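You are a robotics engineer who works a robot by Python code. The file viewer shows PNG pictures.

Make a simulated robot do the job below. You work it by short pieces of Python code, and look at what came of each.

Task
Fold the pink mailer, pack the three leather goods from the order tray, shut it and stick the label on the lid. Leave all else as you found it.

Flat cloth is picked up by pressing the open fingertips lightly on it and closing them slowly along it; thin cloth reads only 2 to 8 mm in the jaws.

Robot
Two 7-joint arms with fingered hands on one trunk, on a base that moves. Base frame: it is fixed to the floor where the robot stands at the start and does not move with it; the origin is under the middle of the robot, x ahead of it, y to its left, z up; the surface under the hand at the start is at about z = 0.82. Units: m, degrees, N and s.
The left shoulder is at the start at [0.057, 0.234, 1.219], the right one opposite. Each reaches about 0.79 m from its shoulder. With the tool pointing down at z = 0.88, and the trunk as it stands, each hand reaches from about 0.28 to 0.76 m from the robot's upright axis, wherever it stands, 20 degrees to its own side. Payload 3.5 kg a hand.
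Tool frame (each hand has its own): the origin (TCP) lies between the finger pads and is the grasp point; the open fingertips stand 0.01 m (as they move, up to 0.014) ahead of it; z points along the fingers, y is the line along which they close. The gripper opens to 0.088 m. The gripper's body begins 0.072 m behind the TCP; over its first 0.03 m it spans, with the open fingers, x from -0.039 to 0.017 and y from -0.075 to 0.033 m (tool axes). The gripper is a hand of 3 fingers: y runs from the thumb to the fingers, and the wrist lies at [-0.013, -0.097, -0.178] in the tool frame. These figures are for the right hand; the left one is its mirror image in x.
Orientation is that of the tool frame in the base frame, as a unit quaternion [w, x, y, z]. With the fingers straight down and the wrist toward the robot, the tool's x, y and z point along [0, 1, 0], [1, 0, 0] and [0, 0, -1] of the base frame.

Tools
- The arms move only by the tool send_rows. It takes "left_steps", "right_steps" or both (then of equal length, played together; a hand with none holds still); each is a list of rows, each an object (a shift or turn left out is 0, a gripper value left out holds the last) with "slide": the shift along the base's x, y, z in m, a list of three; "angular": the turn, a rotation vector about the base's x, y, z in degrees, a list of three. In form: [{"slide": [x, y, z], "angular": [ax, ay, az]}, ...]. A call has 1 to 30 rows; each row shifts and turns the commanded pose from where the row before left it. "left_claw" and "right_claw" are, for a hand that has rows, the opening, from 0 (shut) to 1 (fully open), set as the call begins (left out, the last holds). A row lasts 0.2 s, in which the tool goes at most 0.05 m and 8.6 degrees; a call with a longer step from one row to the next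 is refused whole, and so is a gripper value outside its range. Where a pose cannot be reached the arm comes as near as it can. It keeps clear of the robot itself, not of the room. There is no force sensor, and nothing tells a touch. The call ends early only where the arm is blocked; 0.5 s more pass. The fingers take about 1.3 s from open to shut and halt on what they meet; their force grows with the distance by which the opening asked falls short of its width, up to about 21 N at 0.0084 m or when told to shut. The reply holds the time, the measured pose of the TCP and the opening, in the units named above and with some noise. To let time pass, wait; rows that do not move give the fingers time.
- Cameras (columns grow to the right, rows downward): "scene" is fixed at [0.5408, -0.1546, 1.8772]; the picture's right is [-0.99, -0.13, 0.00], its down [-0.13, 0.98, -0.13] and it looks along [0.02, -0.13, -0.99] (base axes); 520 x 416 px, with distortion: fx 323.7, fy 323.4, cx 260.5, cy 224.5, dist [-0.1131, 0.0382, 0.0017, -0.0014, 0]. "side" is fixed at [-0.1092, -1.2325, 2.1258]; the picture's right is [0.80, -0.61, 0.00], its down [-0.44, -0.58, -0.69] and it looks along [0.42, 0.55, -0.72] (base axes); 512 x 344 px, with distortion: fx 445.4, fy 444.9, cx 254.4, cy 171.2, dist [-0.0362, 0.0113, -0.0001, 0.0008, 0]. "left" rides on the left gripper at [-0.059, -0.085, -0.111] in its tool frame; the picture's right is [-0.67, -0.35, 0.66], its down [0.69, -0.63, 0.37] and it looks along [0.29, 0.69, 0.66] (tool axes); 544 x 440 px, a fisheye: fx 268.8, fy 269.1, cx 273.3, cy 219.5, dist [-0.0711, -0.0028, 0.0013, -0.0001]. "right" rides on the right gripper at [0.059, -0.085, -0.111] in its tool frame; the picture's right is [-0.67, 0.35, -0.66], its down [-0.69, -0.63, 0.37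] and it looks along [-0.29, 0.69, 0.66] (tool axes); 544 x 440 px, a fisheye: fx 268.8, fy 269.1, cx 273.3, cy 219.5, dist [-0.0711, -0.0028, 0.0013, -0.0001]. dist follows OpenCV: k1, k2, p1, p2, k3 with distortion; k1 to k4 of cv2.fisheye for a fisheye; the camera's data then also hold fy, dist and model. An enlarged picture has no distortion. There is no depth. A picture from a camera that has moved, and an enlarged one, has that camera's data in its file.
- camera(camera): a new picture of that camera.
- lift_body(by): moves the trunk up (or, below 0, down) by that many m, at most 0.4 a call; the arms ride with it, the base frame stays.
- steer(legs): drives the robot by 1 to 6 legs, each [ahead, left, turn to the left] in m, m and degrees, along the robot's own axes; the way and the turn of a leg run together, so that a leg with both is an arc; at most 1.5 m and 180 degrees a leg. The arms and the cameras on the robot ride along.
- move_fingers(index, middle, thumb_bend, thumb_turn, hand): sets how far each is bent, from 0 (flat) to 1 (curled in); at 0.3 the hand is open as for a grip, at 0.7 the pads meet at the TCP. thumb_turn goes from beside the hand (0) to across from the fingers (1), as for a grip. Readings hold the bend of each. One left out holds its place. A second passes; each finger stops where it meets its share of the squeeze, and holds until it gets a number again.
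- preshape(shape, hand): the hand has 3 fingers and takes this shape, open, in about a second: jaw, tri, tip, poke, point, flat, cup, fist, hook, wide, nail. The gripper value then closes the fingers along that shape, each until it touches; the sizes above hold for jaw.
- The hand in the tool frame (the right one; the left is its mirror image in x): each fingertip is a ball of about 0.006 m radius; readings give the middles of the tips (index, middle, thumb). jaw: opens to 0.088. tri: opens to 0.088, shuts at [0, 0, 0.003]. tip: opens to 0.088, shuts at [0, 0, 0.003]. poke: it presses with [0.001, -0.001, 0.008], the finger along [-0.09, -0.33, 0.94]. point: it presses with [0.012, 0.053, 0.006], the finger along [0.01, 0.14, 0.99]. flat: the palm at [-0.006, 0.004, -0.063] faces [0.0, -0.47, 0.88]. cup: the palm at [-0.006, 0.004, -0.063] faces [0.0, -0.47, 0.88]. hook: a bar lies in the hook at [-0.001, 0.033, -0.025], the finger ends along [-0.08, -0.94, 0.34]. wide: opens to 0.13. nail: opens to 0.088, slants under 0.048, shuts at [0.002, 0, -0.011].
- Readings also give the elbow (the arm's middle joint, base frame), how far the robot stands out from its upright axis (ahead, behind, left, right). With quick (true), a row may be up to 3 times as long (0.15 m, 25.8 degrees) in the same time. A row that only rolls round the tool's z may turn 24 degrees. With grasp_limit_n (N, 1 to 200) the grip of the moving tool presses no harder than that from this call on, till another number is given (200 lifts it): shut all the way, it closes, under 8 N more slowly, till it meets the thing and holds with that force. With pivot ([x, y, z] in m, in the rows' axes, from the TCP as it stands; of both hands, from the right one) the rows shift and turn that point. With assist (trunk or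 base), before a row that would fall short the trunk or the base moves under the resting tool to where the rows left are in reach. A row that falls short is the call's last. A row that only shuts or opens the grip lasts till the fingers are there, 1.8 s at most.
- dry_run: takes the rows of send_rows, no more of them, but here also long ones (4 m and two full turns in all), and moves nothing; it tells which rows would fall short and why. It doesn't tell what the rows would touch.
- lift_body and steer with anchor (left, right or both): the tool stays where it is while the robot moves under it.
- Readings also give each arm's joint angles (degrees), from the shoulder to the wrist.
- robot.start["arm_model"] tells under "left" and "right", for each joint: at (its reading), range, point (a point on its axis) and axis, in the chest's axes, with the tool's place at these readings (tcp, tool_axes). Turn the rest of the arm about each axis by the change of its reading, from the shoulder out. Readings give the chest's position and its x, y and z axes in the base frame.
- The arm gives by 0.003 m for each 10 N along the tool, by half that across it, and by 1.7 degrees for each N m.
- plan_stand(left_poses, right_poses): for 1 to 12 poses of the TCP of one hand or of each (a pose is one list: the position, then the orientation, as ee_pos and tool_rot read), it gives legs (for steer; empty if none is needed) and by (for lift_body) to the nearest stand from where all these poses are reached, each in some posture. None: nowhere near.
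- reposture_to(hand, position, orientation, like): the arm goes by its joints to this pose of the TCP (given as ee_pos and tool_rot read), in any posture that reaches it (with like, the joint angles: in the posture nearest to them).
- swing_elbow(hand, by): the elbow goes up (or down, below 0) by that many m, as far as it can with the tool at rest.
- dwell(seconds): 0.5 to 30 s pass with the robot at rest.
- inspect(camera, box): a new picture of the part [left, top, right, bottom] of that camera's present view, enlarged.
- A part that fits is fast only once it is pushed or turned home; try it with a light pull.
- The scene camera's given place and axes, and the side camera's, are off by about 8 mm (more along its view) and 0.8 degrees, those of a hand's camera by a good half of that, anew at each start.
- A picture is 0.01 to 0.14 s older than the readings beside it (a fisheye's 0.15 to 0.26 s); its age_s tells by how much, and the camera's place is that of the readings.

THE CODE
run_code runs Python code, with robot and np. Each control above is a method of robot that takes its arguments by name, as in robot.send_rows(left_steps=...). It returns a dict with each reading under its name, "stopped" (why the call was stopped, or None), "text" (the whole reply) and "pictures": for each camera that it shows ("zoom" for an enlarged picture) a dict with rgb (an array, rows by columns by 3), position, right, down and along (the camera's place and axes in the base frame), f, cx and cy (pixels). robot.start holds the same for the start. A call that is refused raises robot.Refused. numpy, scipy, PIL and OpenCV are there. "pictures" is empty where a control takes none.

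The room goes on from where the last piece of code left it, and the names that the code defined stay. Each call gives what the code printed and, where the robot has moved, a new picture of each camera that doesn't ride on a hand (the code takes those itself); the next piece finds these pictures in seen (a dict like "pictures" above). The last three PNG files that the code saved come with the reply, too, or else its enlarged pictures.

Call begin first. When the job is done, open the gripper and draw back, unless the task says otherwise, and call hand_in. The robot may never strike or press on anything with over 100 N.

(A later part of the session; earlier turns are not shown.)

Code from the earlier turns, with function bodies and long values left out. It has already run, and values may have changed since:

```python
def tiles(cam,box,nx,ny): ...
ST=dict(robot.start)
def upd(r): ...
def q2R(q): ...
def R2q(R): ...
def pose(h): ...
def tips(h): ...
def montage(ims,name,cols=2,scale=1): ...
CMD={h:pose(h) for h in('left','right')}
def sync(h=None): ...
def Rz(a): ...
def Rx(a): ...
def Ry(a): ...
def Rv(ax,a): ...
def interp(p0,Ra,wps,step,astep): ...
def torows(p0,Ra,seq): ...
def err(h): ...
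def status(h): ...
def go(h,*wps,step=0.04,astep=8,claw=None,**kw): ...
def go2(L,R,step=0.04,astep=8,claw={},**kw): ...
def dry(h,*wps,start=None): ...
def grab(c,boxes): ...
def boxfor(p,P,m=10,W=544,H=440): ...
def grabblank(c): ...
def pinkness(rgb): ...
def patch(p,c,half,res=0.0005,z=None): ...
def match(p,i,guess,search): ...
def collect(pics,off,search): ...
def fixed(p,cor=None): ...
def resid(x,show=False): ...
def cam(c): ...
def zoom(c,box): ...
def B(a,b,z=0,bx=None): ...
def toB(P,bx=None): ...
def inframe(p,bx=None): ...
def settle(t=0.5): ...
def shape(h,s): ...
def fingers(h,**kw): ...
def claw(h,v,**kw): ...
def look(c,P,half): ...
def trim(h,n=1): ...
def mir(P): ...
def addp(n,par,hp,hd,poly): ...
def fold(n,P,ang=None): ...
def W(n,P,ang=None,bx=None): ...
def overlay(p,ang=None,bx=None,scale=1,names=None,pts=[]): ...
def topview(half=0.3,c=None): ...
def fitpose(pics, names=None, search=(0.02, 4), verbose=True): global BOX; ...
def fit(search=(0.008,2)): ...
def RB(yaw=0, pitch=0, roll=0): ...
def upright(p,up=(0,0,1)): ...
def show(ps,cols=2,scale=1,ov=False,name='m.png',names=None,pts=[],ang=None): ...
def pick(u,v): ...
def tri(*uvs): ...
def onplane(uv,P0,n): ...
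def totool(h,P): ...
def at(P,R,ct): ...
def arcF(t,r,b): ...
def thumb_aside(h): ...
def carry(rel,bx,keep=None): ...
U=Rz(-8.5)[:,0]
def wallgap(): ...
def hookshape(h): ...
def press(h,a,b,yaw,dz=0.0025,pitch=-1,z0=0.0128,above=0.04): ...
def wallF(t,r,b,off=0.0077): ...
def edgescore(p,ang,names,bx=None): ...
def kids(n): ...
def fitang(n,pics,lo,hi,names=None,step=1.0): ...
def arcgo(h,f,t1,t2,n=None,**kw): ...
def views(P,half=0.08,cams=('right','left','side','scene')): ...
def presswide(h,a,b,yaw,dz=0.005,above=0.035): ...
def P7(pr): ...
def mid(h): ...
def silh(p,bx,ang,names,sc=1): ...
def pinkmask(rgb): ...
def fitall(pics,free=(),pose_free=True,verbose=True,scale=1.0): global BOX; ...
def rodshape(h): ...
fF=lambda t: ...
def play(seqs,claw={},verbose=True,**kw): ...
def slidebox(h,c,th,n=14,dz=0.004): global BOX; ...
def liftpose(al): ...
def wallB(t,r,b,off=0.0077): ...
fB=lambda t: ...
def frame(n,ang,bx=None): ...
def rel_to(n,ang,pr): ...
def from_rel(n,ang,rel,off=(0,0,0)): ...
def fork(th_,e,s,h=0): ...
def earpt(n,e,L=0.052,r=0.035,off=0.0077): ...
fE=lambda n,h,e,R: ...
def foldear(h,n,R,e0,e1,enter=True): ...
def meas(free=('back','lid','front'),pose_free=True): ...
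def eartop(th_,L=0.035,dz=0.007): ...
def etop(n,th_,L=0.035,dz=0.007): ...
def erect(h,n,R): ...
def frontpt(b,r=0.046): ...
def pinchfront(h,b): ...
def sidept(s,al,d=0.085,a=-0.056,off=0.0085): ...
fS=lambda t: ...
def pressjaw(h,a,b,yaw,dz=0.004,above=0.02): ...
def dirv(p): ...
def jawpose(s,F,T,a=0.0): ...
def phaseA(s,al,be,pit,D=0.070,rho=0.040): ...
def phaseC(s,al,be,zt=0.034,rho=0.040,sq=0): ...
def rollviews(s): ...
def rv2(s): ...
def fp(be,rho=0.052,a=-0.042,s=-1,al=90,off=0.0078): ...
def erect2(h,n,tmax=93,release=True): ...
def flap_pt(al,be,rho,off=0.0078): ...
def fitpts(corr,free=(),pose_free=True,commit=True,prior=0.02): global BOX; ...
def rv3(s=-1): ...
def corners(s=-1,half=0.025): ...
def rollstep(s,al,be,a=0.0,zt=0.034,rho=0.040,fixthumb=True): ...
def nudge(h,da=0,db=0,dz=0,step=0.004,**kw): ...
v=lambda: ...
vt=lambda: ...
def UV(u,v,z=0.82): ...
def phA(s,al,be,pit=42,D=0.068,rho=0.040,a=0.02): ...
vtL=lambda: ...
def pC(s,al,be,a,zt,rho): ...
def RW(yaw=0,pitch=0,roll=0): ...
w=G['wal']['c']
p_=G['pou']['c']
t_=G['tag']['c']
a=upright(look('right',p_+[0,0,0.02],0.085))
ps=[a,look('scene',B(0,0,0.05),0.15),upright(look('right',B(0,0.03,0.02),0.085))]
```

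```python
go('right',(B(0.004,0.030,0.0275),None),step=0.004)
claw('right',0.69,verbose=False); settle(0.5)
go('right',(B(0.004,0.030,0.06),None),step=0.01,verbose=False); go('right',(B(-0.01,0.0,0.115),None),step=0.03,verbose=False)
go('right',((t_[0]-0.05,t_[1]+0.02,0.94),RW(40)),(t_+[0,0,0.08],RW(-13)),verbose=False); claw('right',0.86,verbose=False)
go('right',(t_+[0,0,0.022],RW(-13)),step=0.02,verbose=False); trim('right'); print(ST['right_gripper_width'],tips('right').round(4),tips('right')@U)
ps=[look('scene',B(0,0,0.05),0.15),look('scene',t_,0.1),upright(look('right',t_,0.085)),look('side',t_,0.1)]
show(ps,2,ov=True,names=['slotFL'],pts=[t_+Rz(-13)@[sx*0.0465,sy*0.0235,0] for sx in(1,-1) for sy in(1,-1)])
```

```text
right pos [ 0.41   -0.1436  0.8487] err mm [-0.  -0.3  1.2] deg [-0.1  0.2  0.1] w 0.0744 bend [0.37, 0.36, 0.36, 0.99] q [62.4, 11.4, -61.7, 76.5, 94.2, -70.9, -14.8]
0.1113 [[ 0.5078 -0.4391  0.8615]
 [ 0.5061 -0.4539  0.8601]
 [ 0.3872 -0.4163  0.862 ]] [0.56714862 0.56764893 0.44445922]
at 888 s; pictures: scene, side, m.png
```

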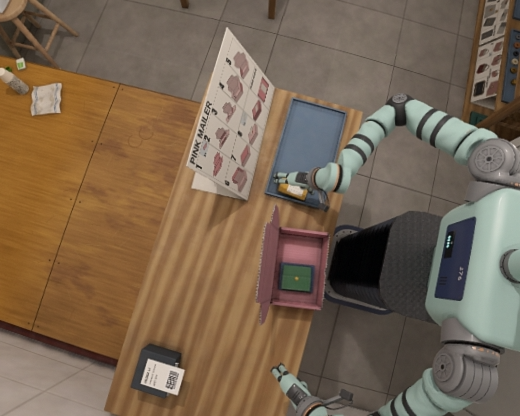

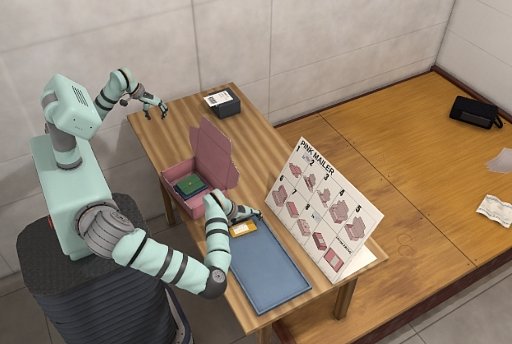

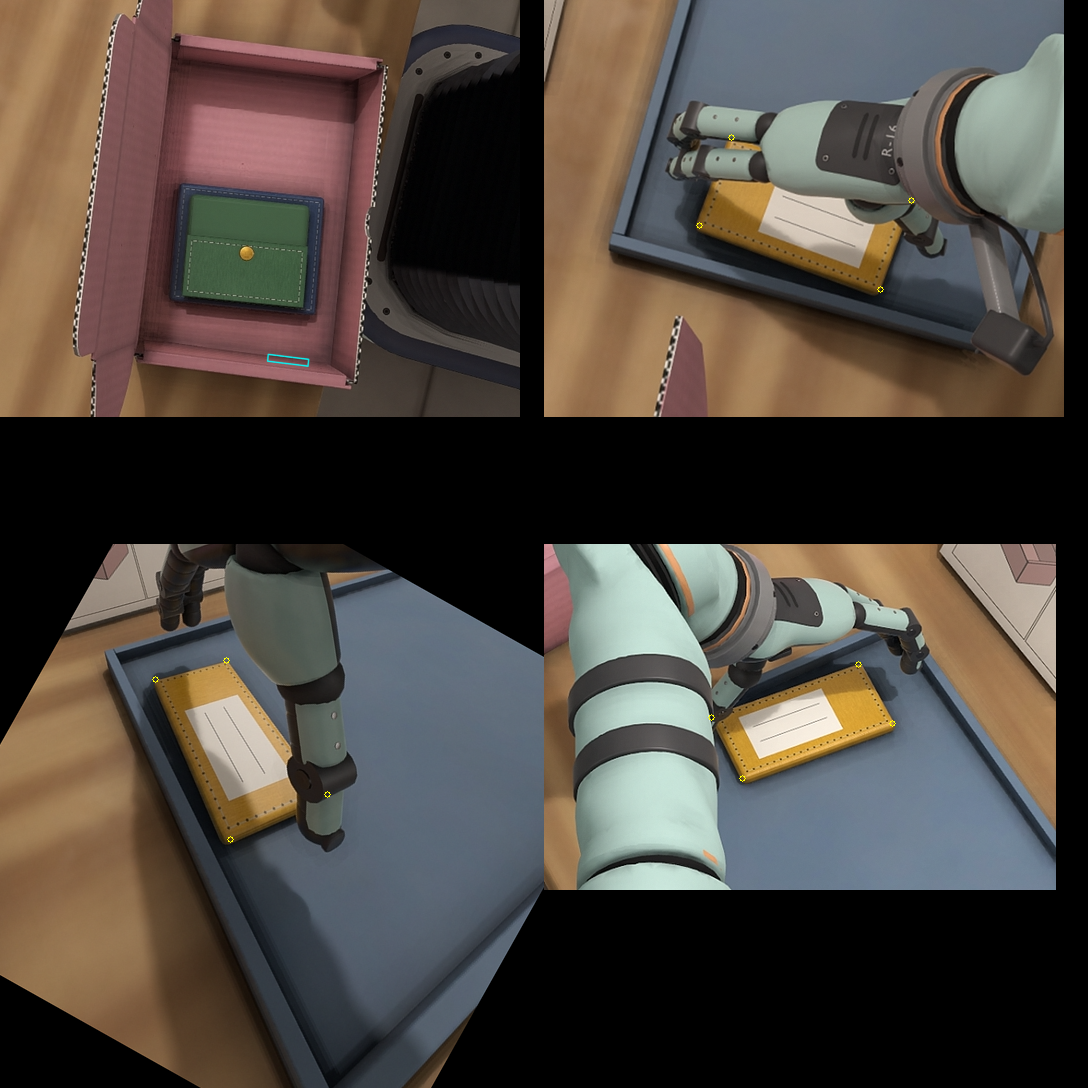

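```python
go('right',((t_[0],t_[1]+0.001,0.842),None),step=0.01,claw=0.83,verbose=False); trim('right')
go('right',((t_[0],t_[1]+0.001,0.8322),None),step=0.004,verbose=False); print(err('right')[0].round(1),tips('right').round(4))
claw('right',0.62); settle(0.7); print(ST['right_gripper_width'],tips('right').round(4))
nudge('right',dz=0.03,step=0.006); settle(0.5); print(ST['right_gripper_width'])
a=upright(look('right',t_+[0,0,0.02],0.085))
assert 0.086<ST['right_gripper_width']<0.1
go('right',((t_[0]-0.045,t_[1],0.925),RW(-5)),(B(-0.008,-0.14,0.105),RB(0)),(B(-0.002,-0.052,0.10),RB(0)),step=0.025,verbose=False); trim('right')
print(ST['right_gripper_width'],toB(tips('right')).round(4))
ps=[a,look('scene',B(0,0,0.05),0.15),upright(look('right',B(0,-0.05,0.05),0.085)),look('side',B(0,-0.02,0.06),0.12)]
show(ps,2)
```

```text
[-0.5 -1.8  0.4] [[ 0.5075 -0.4386  0.8359]
 [ 0.5036 -0.4525  0.8358]
 [ 0.3891 -0.4175  0.8372]]
right pos [ 0.4494 -0.4305  0.834 ] err mm [ 1.4 -1.5  1.8] deg [-0.2 -0.3  0.3] w 0.0895 bend [0.29, 0.28, 0.24, 0.97] q [44.2, 43.0, -56.2, 108.7, 48.2, -94.4, 101.1]
0.0901 [[ 0.5016 -0.4367  0.8333]
 [ 0.4979 -0.4496  0.8323]
 [ 0.3974 -0.4183  0.8332]]
0.0794
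Traceback (most recent call last):
  File "code160", line 6, in <module>
    assert 0.086<ST['right_gripper_width']<0.1
           ^^^^^^^^^^^^^^^^^^^^^^^^^^^^^^^^^^^
AssertionError
at 894 s; pictures: scene, side, 1936_zoom.png
```

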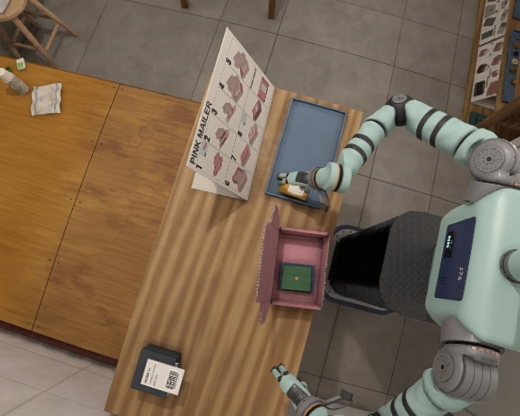

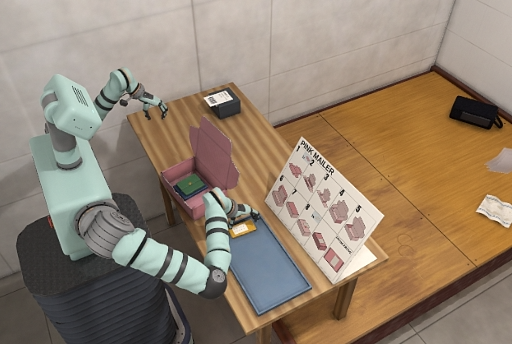

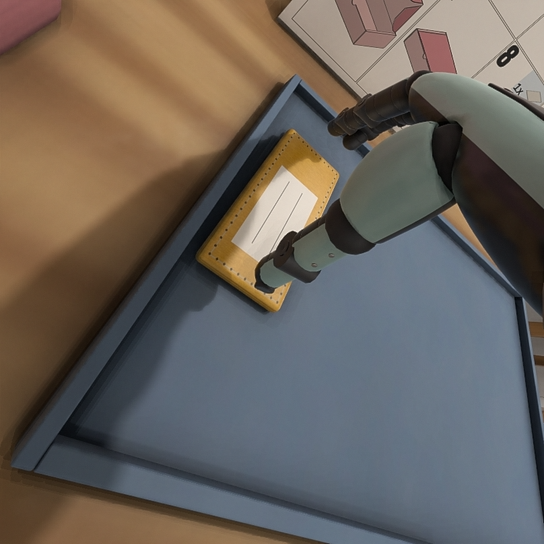

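```python
claw('right',0.84,verbose=False)
z=look('scene',t_,0.1); show([z],1,ov=True,names=['slotFL'],pts=[t_+Rz(-13)@[sx*0.0465,sy*0.0235,0] for sx in(1,-1) for sy in(1,-1)],name='a.png')
go('right',((t_[0],t_[1]+0.001,0.842),None),step=0.01,verbose=False); trim('right')
go('right',((t_[0],t_[1]+0.001,0.8298),None),step=0.004,verbose=False); print(err('right')[0].round(1),tips('right').round(4))
claw('right',0.66); settle(0.5); print(ST['right_gripper_width'],tips('right').round(4))
t2=t_+[-0.012,-0.05,0]
go('right',((t_[0],t_[1]-0.002,0.8325),None),((t2[0],t2[1],0.833),RW(-5)),step=0.006,astep=2); print(ST['right_gripper_width'])
go('right',((t2[0],t2[1],0.8315),None),verbose=False); claw('right',0.84,verbose=False)
go('right',(t2+[0,0,0.03],None),step=0.01,verbose=False); go('right',(t2+[0,0,0.09],RW(40)),(t2+[0,0,0.07],RW(85)),verbose=False)
shape('right','jaw'); claw('right',0.78,verbose=False)
ps=[look('scene',t2,0.1),upright(look('right',t2,0.085))]
show(ps,2,ov=True,names=['slotFL'],pts=[t2+Rz(-5)@[sx*0.0465,sy*0.0235,0] for sx in(1,-1) for sy in(1,-1)])
```

```text
[-0.2 -2.2 -0.4] [[ 0.507  -0.4398  0.8339]
 [ 0.5046 -0.4533  0.8329]
 [ 0.3884 -0.4177  0.8341]]
right pos [ 0.4482 -0.4305  0.8322] err mm [ 0.2 -1.5  2.4] deg [-0.1 -0.4 -0.2] w 0.0962 bend [0.29, 0.28, 0.38, 0.98] q [44.3, 42.7, -56.5, 108.3, 48.0, -94.4, 101.6]
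0.0848 [[ 0.5008 -0.4378  0.8322]
 [ 0.4986 -0.4513  0.8315]
 [ 0.4002 -0.4188  0.8307]]
right pos [ 0.4362 -0.4802  0.8334] err mm [ 0.2 -0.2  0.4] deg [-0.1 -0.4 -0.3] w 0.0941 bend [0.29, 0.28, 0.38, 0.97] q [41.2, 53.9, -55.3, 111.6, 47.8, -78.8, 87.5]
0.0941
at 910 s; pictures: scene, side, a.png, m.png
```

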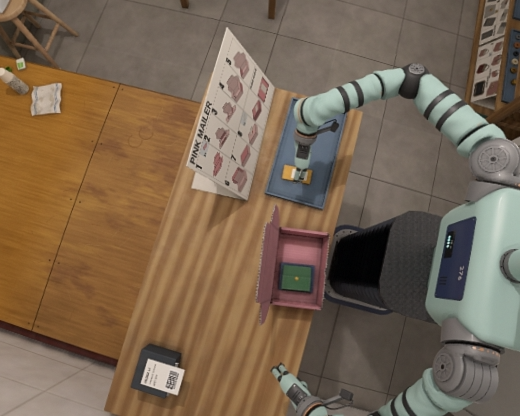

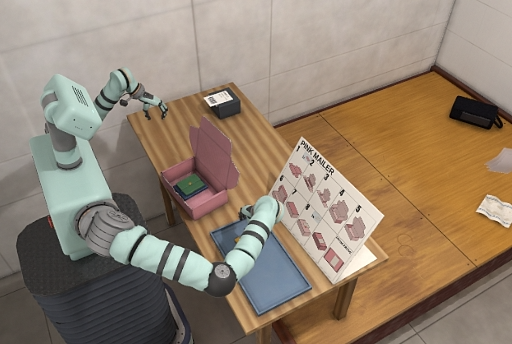

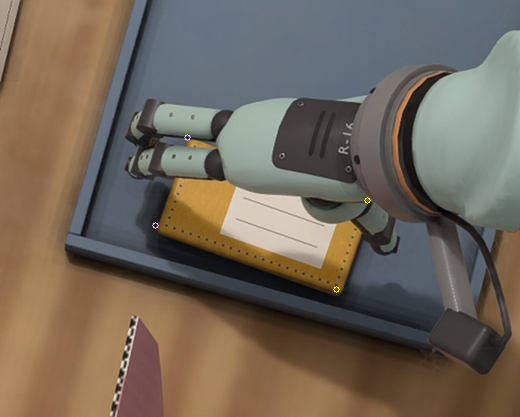

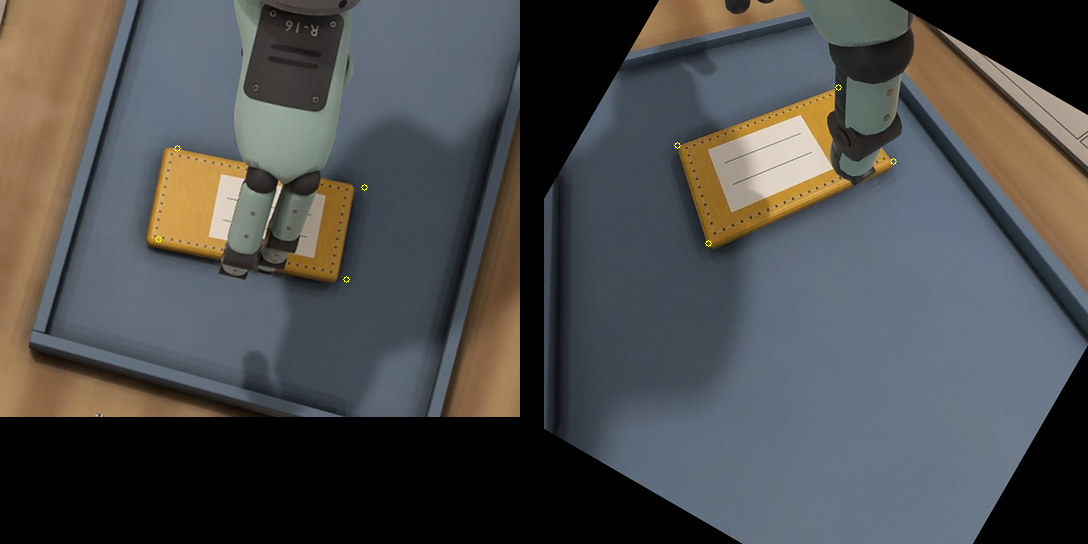

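```python
t3=t2+[0.003,0,0]
go('right',((t3[0],t3[1],0.845),RW(86)),step=0.015,verbose=False); trim('right')
go('right',((t3[0],t3[1],0.8338),None),step=0.004,verbose=False); print(err('right')[0].round(1),tips('right').round(4))
claw('right',0.3); settle(0.7); print(ST['right_gripper_width'],tips('right').round(4))
nudge('right',dz=0.03,step=0.006); settle(0.5); print(ST['right_gripper_width'])
a=upright(look('right',t3+[0,0,0.02],0.085))
assert 0.04<ST['right_gripper_width']<0.06
go('right',((t3[0]-0.025,t3[1],0.925),RW(88)),(B(-0.002,-0.14,0.105),RB(90)),(B(0.004,-0.052,0.10),RB(90)),step=0.025,verbose=False)
go('right',(B(0.004,-0.052,0.045),None),step=0.015,verbose=False); trim('right')
print(ST['right_gripper_width'],toB(tips('right')).round(4))
ps=[a,look('scene',B(0,0,0.05),0.15),upright(look('right',B(0,-0.05,0.03),0.085)),look('side',B(0,-0.02,0.06),0.12)]
show(ps,2)
```

```text
[0.8 1.9 3.7] [[ 0.4374 -0.4359  0.8341]
 [ 0.4518 -0.4382  0.8348]
 [ 0.4369 -0.5188  0.8352]]
right pos [ 0.4405 -0.4787  0.8401] err mm [1.5 1.3 6.3] deg [ 0.1 -0.1  0.1] w 0.0388 bend [0.52, 0.51, 0.54, 1.0] q [51.1, 51.7, -53.2, 80.7, 124.7, -76.5, -49.1]
0.036 [[ 0.4374 -0.4515  0.8372]
 [ 0.4525 -0.4535  0.8373]
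 [ 0.439  -0.5017  0.8384]]
0.0339
Traceback (most recent call last):
  File "code162", line 7, in <module>
    assert 0.04<ST['right_gripper_width']<0.06
           ^^^^^^^^^^^^^^^^^^^^^^^^^^^^^^^^^^^
AssertionError
at 917 s; pictures: scene, side, 1966_zoom.png
```

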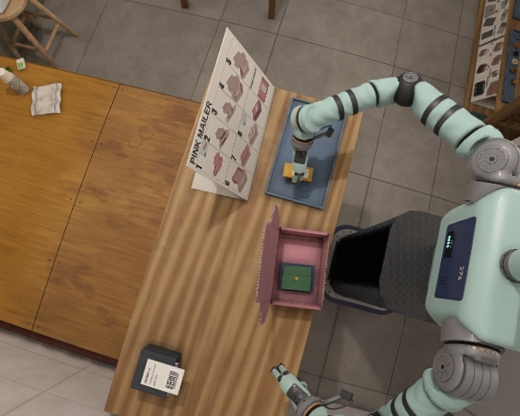

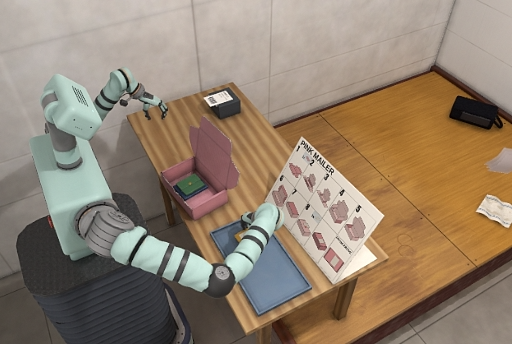

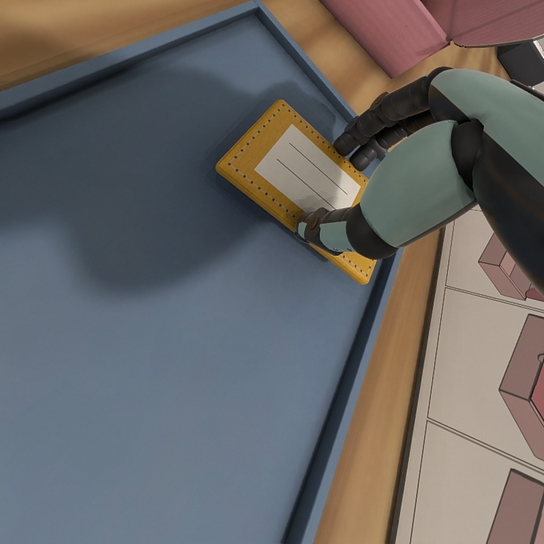

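```python
nudge('right',dz=-0.03,step=0.006); print(err('right')[0].round(1),tips('right').round(4))
claw('right',0.72,verbose=False); settle(0.5); print(err('right')[0].round(1),tips('right').round(4))
for i in range(3):
    dz=0.8312-tips('right')[:,2].mean()
    if dz>-0.0006: break
    nudge('right',dz=max(dz,-0.004),step=0.003); settle(0.5); print(err('right')[0].round(1),tips('right')[:,2].round(4))
claw('right',0.3); settle(0.7); print(ST['right_gripper_width'],tips('right').round(4))
nudge('right',dz=0.03,step=0.006); settle(0.5); print(ST['right_gripper_width'],tips('right').round(4))
show([upright(look('right',t3+[0,0,0.025],0.06)),upright(look('left',t3+[0,0,0.02],0.06))],2)
```

```text
[0.9 2.4 6.4] [[ 0.4374 -0.4529  0.8373]
 [ 0.4513 -0.4528  0.8377]
 [ 0.4369 -0.5025  0.8384]]
[0.9 2.9 4.7] [[ 0.438  -0.4398  0.834 ]
 [ 0.4516 -0.4401  0.8354]
 [ 0.4378 -0.5209  0.8368]]
[0.9 0.9 9.5] [0.8345 0.8359 0.8369]
STOPPED None 0.5, 123.0, -76.7, -48.1]
right_elbow: [0.1823, -0.6778, 1.0751]
right joints allow a turn about the tool's z of: [200.0, -190.0]
trunk travel left (down, up): [-0.266, 0.188]
robot x, y, heading: [-0.0152, -0.2183, -8.5]
stands out: [0.564, 0.261, 0.537, 0.497]
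chest position: [-0.0161, -0.2157, 1.1908]
chest axes: [[0.9849, -0.1449, -0.0945], [0.1454, 0.9894, -0.0009], [0.0936, -0.0129, 0.9955]]
right pos [ 0.44   -0.4786  0.8389] err mm [ 1.   1.4 13.1] deg [-1.6 -0.4 -0. ] w 0.0641 bend [0.41, 0.41, 0.41, 0.99] q [51.3, 51.3, -53.5, 80.5, 123.0, -76.7, -48.1]
Traceback (most recent call last):
  File "code125", line 1, in nudge
    def nudge(h,da=0,db=0,dz=0,step=0.004,**kw): return go(h,(CMD[h][0]+Rz(BOX['th'])@[da,db,dz],None),step=step,verbose=False,**kw)
                                                        ~~^^^^^^^^^^^^^^^^^^^^^^^^^^^^^^^^^^^^^^^^^^^^^^^^^^^^^^^^^^^^^^^^^^^^^^^^^^
  File "code6", line 49, in go
    return play({h:interp(*CMD[h],wps,step,astep)},{h:claw},**kw)
  File "code51", line 8, in play
    r=_play(seqs,claw,verbose,**kw)
  File "code6", line 44, in play
    raise RuntimeError('move fell short')
RuntimeError: move fell short
at 923 s; pictures: scene, side
```

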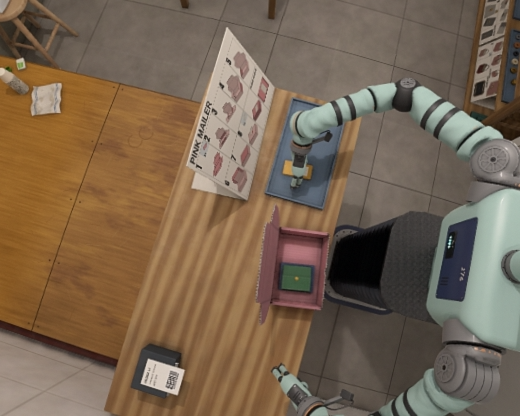

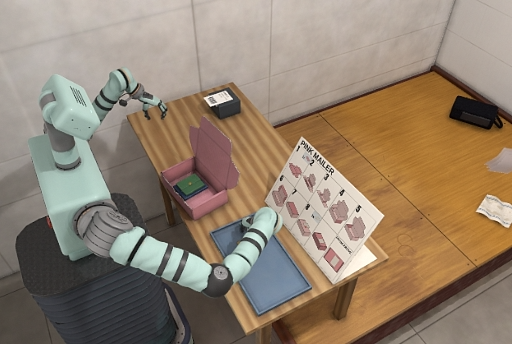

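```python
upd(robot.send_rows(right_steps=[{'slide':[0,0,0.008]}]*3)); sync(); settle(0.5); sync(); status('right')
ps=[look('scene',(0.415,-0.55,0.83),0.22),upright(look('right',t3,0.07))]
show(ps,2,ov=True,names=['slotFL'],pts=[t3+Rz(-4)@[sx*0.0465,sy*0.0235,0] for sx in(1,-1) for sy in(1,-1)]+[np.array([0.3448,-0.3753,0.8383])])
```

```text
right pos [ 0.4391 -0.4776  0.8528] err mm [0. 0. 0.] deg [0. 0. 0.] w 0.0622 bend [0.41, 0.41, 0.43, 0.99] q [51.5, 52.6, -52.5, 82.5, 125.2, -77.4, -47.1]
at 925 s; pictures: scene, side, m.png
```

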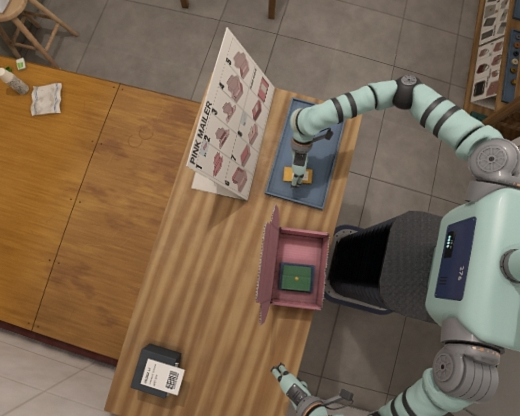

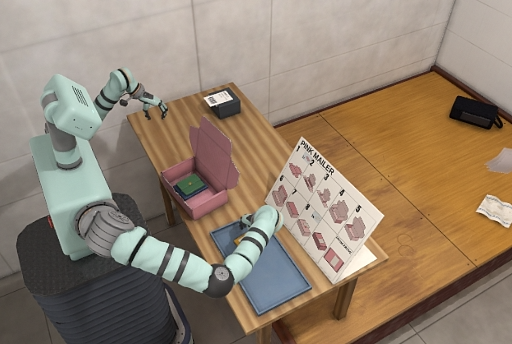

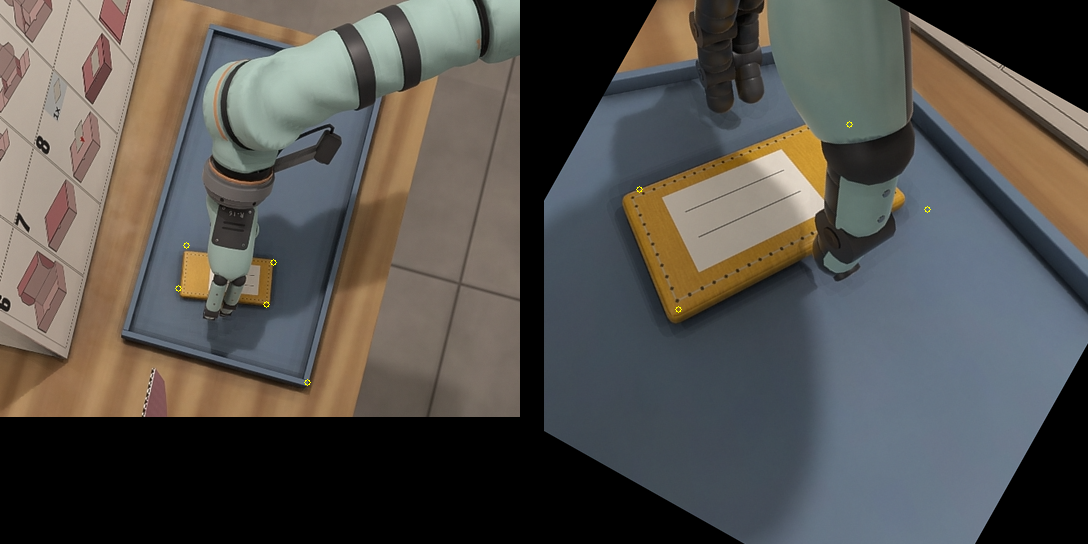

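```python
t4=t3+[-0.001,0.003,0]
go('right',((t4[0],t4[1],0.848),RW(89)),step=0.01,verbose=False); trim('right')
go('right',((t4[0],t4[1],0.8375),None),step=0.004,verbose=False); print(err('right')[0].round(1),tips('right').round(4))
claw('right',0.25); settle(0.7); print(ST['right_gripper_width'],tips('right').round(4))
nudge('right',dz=0.015,step=0.004); a=upright(look('right',t4+[0,0,0.015],0.05)); settle(2); print(ST['right_gripper_width'],tips('right').round(4))
show([a,upright(look('right',t4+[0,0,0.015],0.05))],2)
```

```text
[ 0.7  0.4 -2.1] [[ 0.435  -0.4394  0.8311]
 [ 0.4486 -0.439   0.8325]
 [ 0.4384 -0.5139  0.8339]]
right pos [ 0.4383 -0.4764  0.8352] err mm [ 0.3  0.6 -2.3] deg [-0.2 -0.1 -0.1] w 0.0419 bend [0.49, 0.49, 0.55, 1.0] q [51.0, 50.6, -52.9, 79.7, 125.3, -79.0, -50.6]
0.0415 [[ 0.434  -0.4459  0.8316]
 [ 0.4477 -0.4463  0.8316]
 [ 0.4372 -0.503   0.8334]]
0.0412 [[ 0.435  -0.4463  0.8474]
 [ 0.4487 -0.4467  0.8474]
 [ 0.4382 -0.5034  0.8494]]
at 932 s; pictures: scene, side, m.png
```

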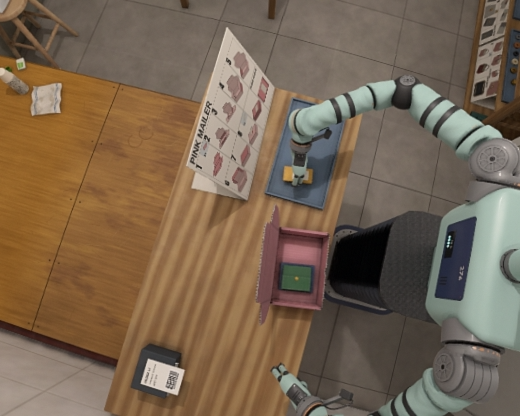

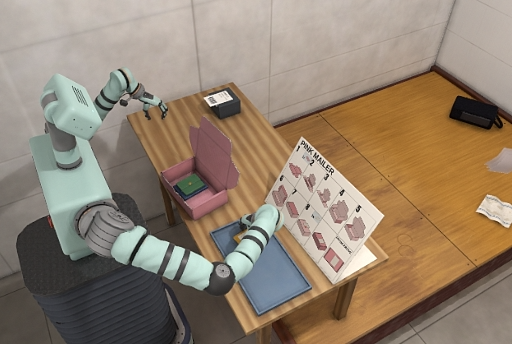

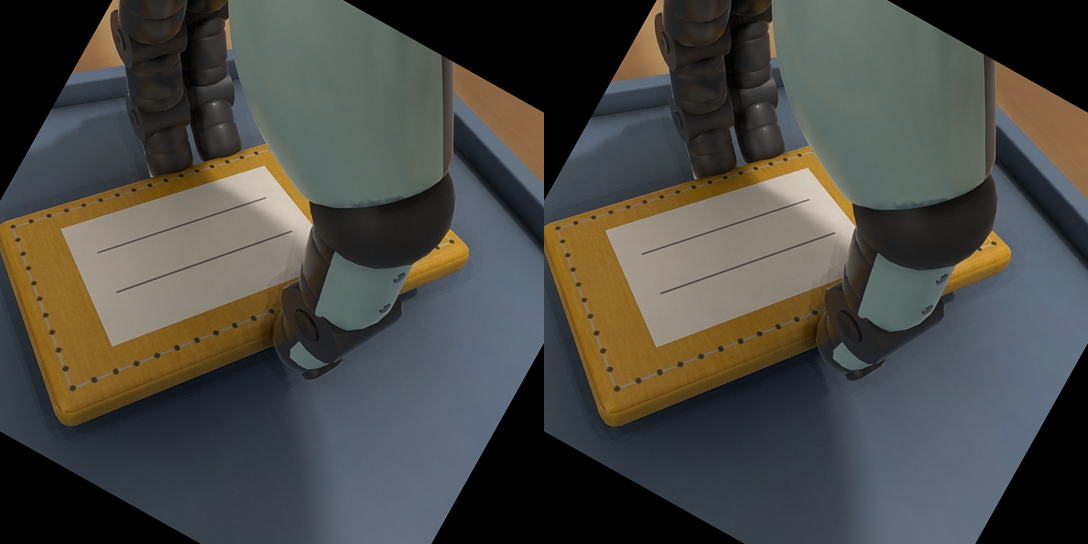

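```python
go('right',((t4[0]-0.005,t4[1],0.88),None),((t4[0]-0.025,t4[1]+0.02,0.925),RW(89)),(B(-0.002,-0.14,0.105),RB(90)),(B(0.004,-0.055,0.10),RB(90)),step=0.02,verbose=False)
go('right',(B(0.004,-0.055,0.04),None),step=0.015,verbose=False); trim('right')
print(ST['right_gripper_width'],toB(tips('right')).round(4))
ps=[look('scene',B(0,0,0.05),0.15),upright(look('right',B(0,-0.05,0.03),0.085)),look('side',B(0,-0.02,0.06),0.12),upright(look('left',B(0,-0.05,0.03),0.085))]
show(ps,2)
```

```text
0.0403 [[-0.0006 -0.0278  0.0372]
 [ 0.0136 -0.0267  0.0373]
 [ 0.0042 -0.0845  0.0374]]
at 938 s; pictures: scene, side, m.png
```

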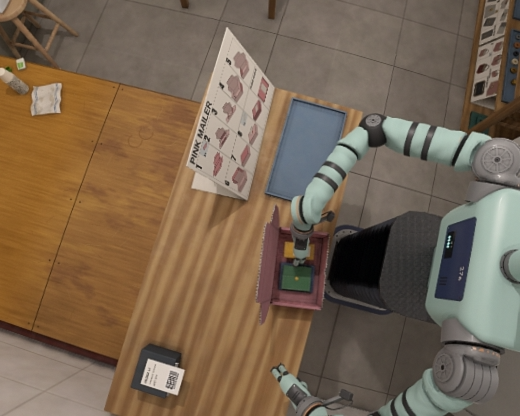

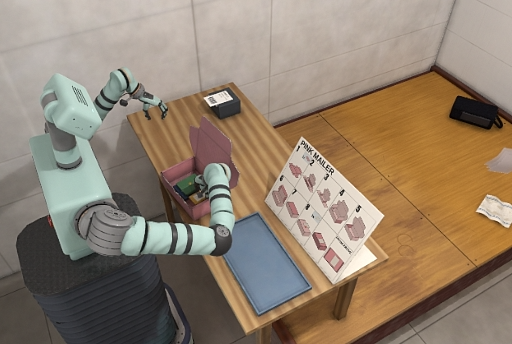

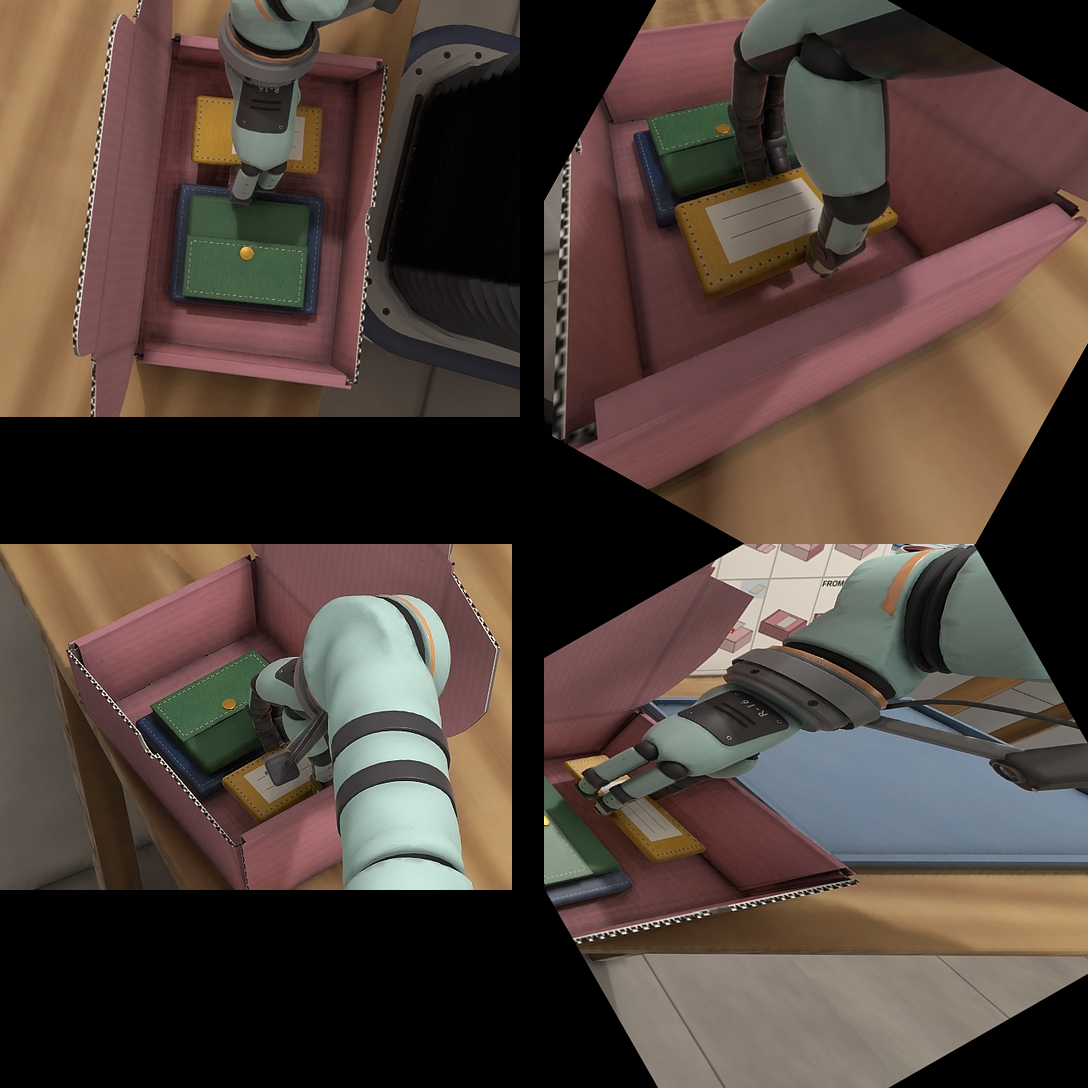

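```python
go('right',(B(0.004,-0.055,0.022),None),step=0.006,verbose=False); go('right',(B(0.004,-0.055,0.0142),None),step=0.003)
claw('right',0.6,verbose=False); settle(0.5)
go('right',(B(0.004,-0.052,0.05),None),step=0.01,verbose=False); go('right',(B(-0.01,-0.05,0.115),None),(B(-0.08,-0.2,0.16),RB(50)),step=0.03,verbose=False)
ps=meas(('back','lid','front'))
show([look('scene',B(0,0,0.05),0.17),ps[1]],2,name='a.png'); show([look('scene',B(0,0,0.05),0.17),ps[1]],2,ov=True,names=['base','front','back','lid','tuck','dustL','dustR','spineL','spineR'])
```

```text
right pos [ 0.4098 -0.2312  0.8354] err mm [-0.2 -2.9  1.2] deg [-0.2  0.  -0.1] w 0.0403 bend [0.49, 0.49, 0.55, 1.0] q [60.9, 26.9, -66.2, 86.3, 100.2, -65.0, -20.5]
box [ 0.4074 -0.1727] -0.2 {'back': np.float64(86.2), 'lid': np.float64(-8.2), 'front': np.float64(86.6)}
at 945 s; pictures: scene, side, a.png, m.png
```

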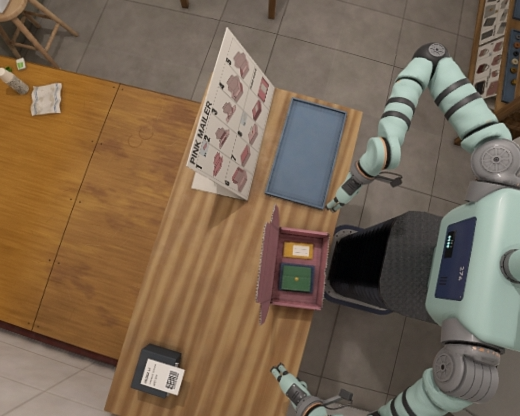

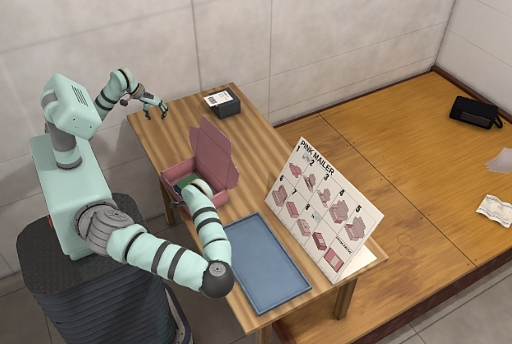

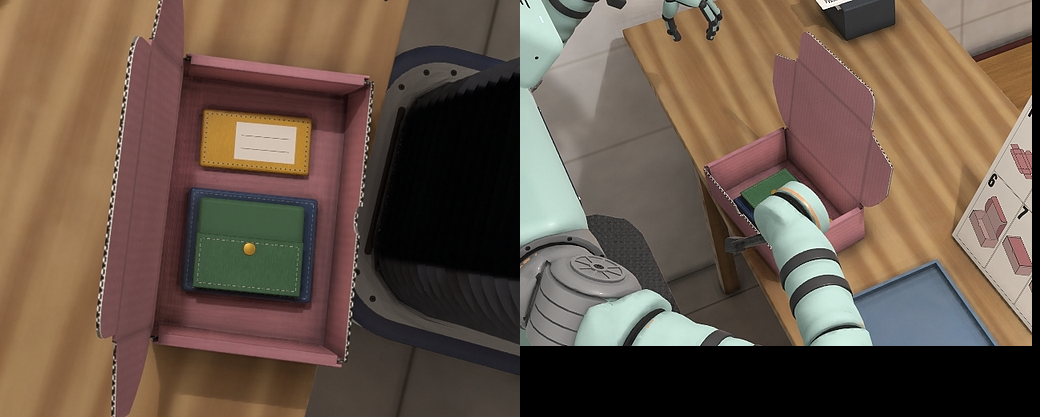

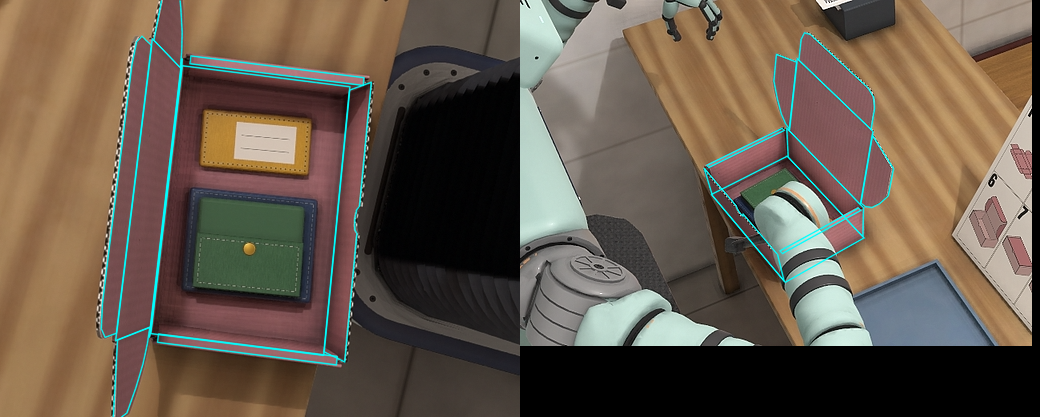

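```python
claw('right',0.0,verbose=False); claw('left',0.0,verbose=False); settle(0.5); print(ST['left_fingertips'],ST['right_fingertips'])
def holdspine(h,s,a=-0.03,pit=28,dz=0.0045,yaw=None):
    sh=1 if h=='right' else -1; R=RB(sh*85 if yaw is None else yaw,pit); c=np.array(ST[h+'_fingertips'])[:2].mean(0)
    go(h,at(B(a,s*0.113,0.11),R,c),at(B(a,s*0.113,0.086),R,c),step=0.025,verbose=False); trim(h); t0=toB(tips(h))
    go(h,at(B(a,s*0.113,0.078-dz),R,c),step=0.003,verbose=False); settle(0.5); print(h,'hold err',err(h)[0].round(1),toB(tips(h)).round(4).tolist())
Rr=RB(78,45)
print(dry('right',(B(0.0,-0.25,0.16),Rr),(B(0.135,-0.22,0.145),Rr),(B(0.135,-0.148,0.145),Rr),(B(0.05,-0.14,0.145),Rr),(B(0.05,-0.085,0.145),Rr)))
go('left',(B(-0.04,0.15,0.18),RB(-60,15)),(B(-0.04,-0.02,0.14),RB(-85,28)),verbose=False)
go('right',(B(-0.02,-0.25,0.16),RB(70,35)),(B(0.06,-0.23,0.15),Rr),verbose=False)
holdspine('left',-1)
ps=[look('scene',B(0.08,-0.15,0.1),0.25),look('side',B(0.08,-0.15,0.1),0.25)]
show(ps,2)
```

```text
[[-0.0086, -0.0032, 0.0014], [0.0091, -0.0005, 0.0026], [0.0005, 0.0082, -0.002]] [[0.0053, 0.0014, 0.0033], [-0.0069, 0.0002, 0.0017], [-0.0003, -0.0018, 0.0006]]
every row is in reach
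right fingertips at the last pose, as now bent (base frame): [[0.451, -0.257, 0.965], [0.464, -0.261, 0.965], [0.456, -0.262, 0.964]]
left hold err [0.9 1.2 1.9] [[-0.0355, -0.1161, 0.076], [-0.0232, -0.1076, 0.0757], [-0.0281, -0.1215, 0.0825]]
at 961 s; pictures: scene, side, m.png
```

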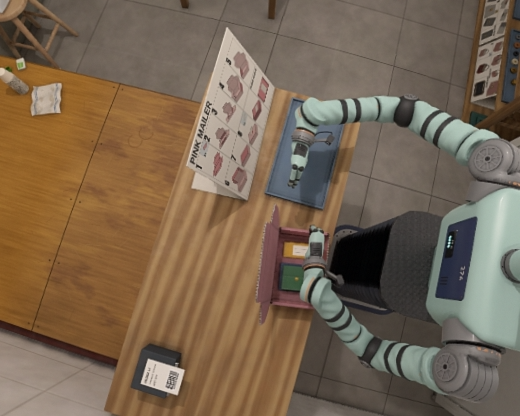

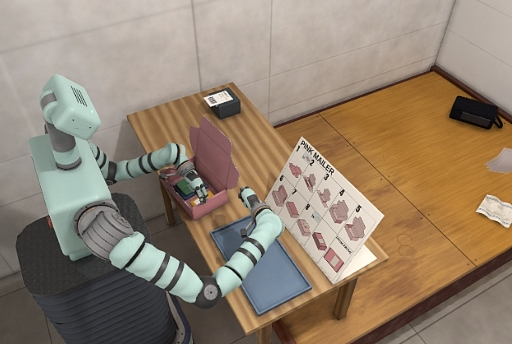

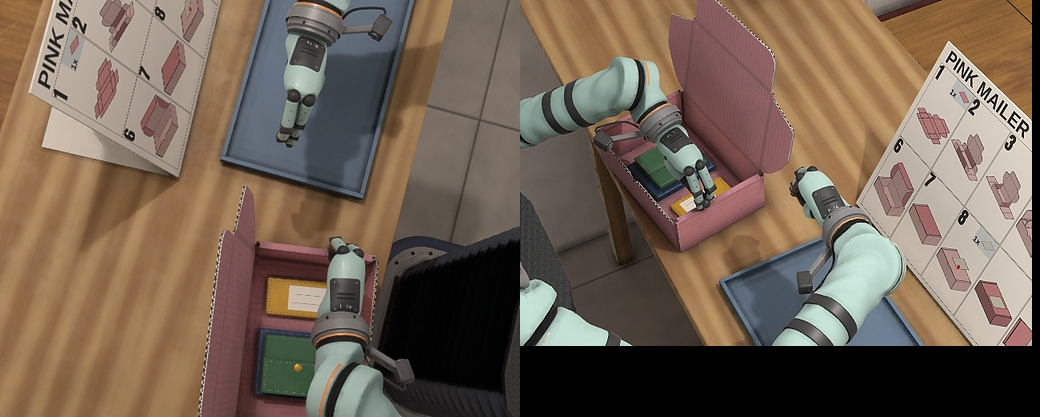

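```python
nudge('left',dz=-0.0025,step=0.002)
def dustp(s,ph,aL,w=0.045,z=0.145,ra=0.013,rb=0.009):
    t=np.radians(ph); return B(aL-(w*np.sin(t)-ra*np.cos(t)),s*(0.1045+w*np.cos(t)+rb*np.sin(t)),z)
go('right',(B(0.132,-0.21,0.145),Rr),(B(0.132,-0.150,0.145),Rr),step=0.02,verbose=False); trim('right')
a=look('scene',B(0.08,-0.12,0.15),0.085)
go('right',*[(dustp(-1,ph,aL),Rr) for ph,aL in ((0,0.097),(15,0.092),(30,0.088),(45,0.085))],step=0.008); print(err('left')[0].round(1))
ps=[a,look('scene',B(0.08,-0.12,0.15),0.085),upright(look('right',B(0.08,-0.12,0.13),0.08)),look('side',B(0.08,-0.1,0.12),0.13)]
show(ps,2)
```

```text
right pos [ 0.4702 -0.3174  0.9642] err mm [ 1.  -1.7 -0.8] deg [ 0.3  0.2 -0.1] w 0.0002 bend [0.71, 0.72, 0.73, 1.0] q [39.2, 31.1, -26.8, 85.1, 133.9, -67.0, -52.5]
[0.9 0.2 3. ]
at 967 s; pictures: scene, side, m.png
```

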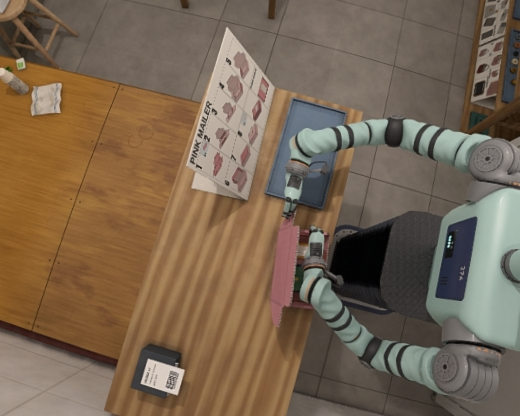

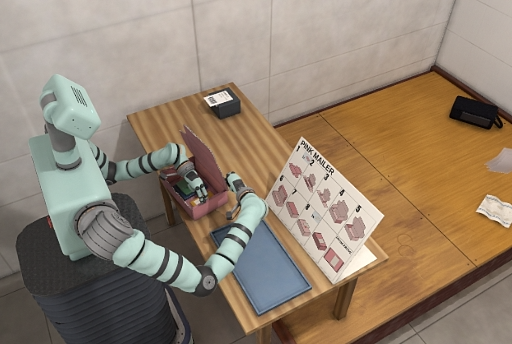

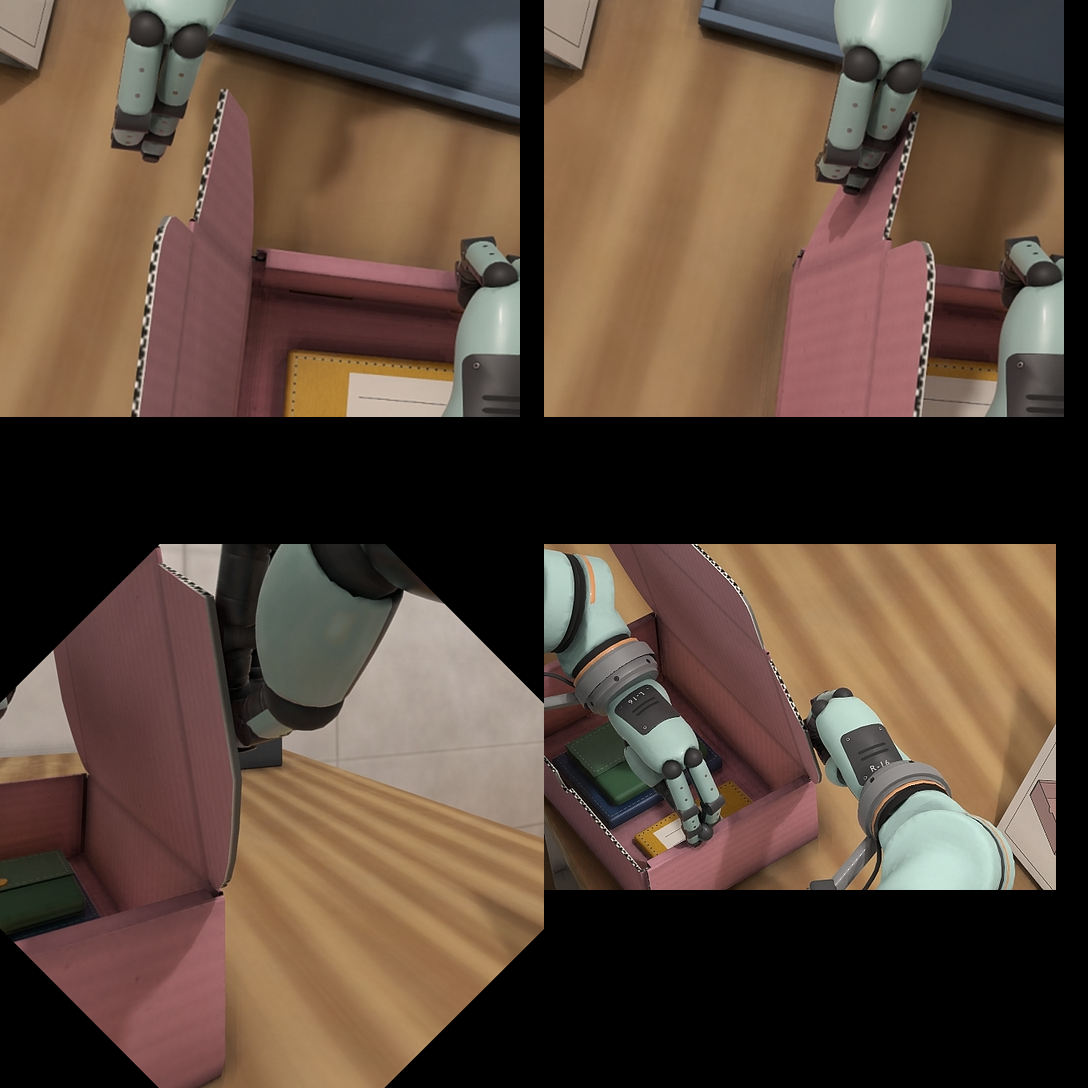

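```python
go('right',(B(0.135,-0.150,0.145),Rr),step=0.012,verbose=False)
go('left',(CMD['left'][0]+[0,0,0.025],None),step=0.01,verbose=False)
Rl=RB(-90,0)
print(dry('left',(B(-0.02,-0.05,0.11),Rl),(B(0.025,-0.05,0.06),Rl),(B(0.025,-0.05,0.02),Rl)))
go('left',(B(-0.02,-0.05,0.11),Rl),(B(0.0,-0.05,0.07),Rl),(B(0.026,-0.05,0.045),Rl),(B(0.026,-0.05,0.030),Rl),step=0.015,verbose=False); trim('left'); print(toB(tips('left')).round(4))
ps=meas(('back','lid'))
ps=[look('scene',B(0.06,-0.03,0.15),0.16),look('side',B(0.05,-0.03,0.12),0.18),upright(look('right',B(0.07,-0.08,0.13),0.08)),cam('left')]
show(ps,2)
```

```text
every row is in reach
left fingertips at the last pose, as now bent (base frame): [[0.426, -0.221, 0.836], [0.441, -0.219, 0.838], [0.432, -0.233, 0.839]]
[[ 0.0206 -0.0435  0.03  ]
 [ 0.0361 -0.043   0.0311]
 [ 0.0271 -0.0611  0.0353]]
box [ 0.4075 -0.1738] -0.0 {'back': np.float64(88.7), 'lid': np.float64(-2.7)}
at 977 s; pictures: scene, side, m.png
```

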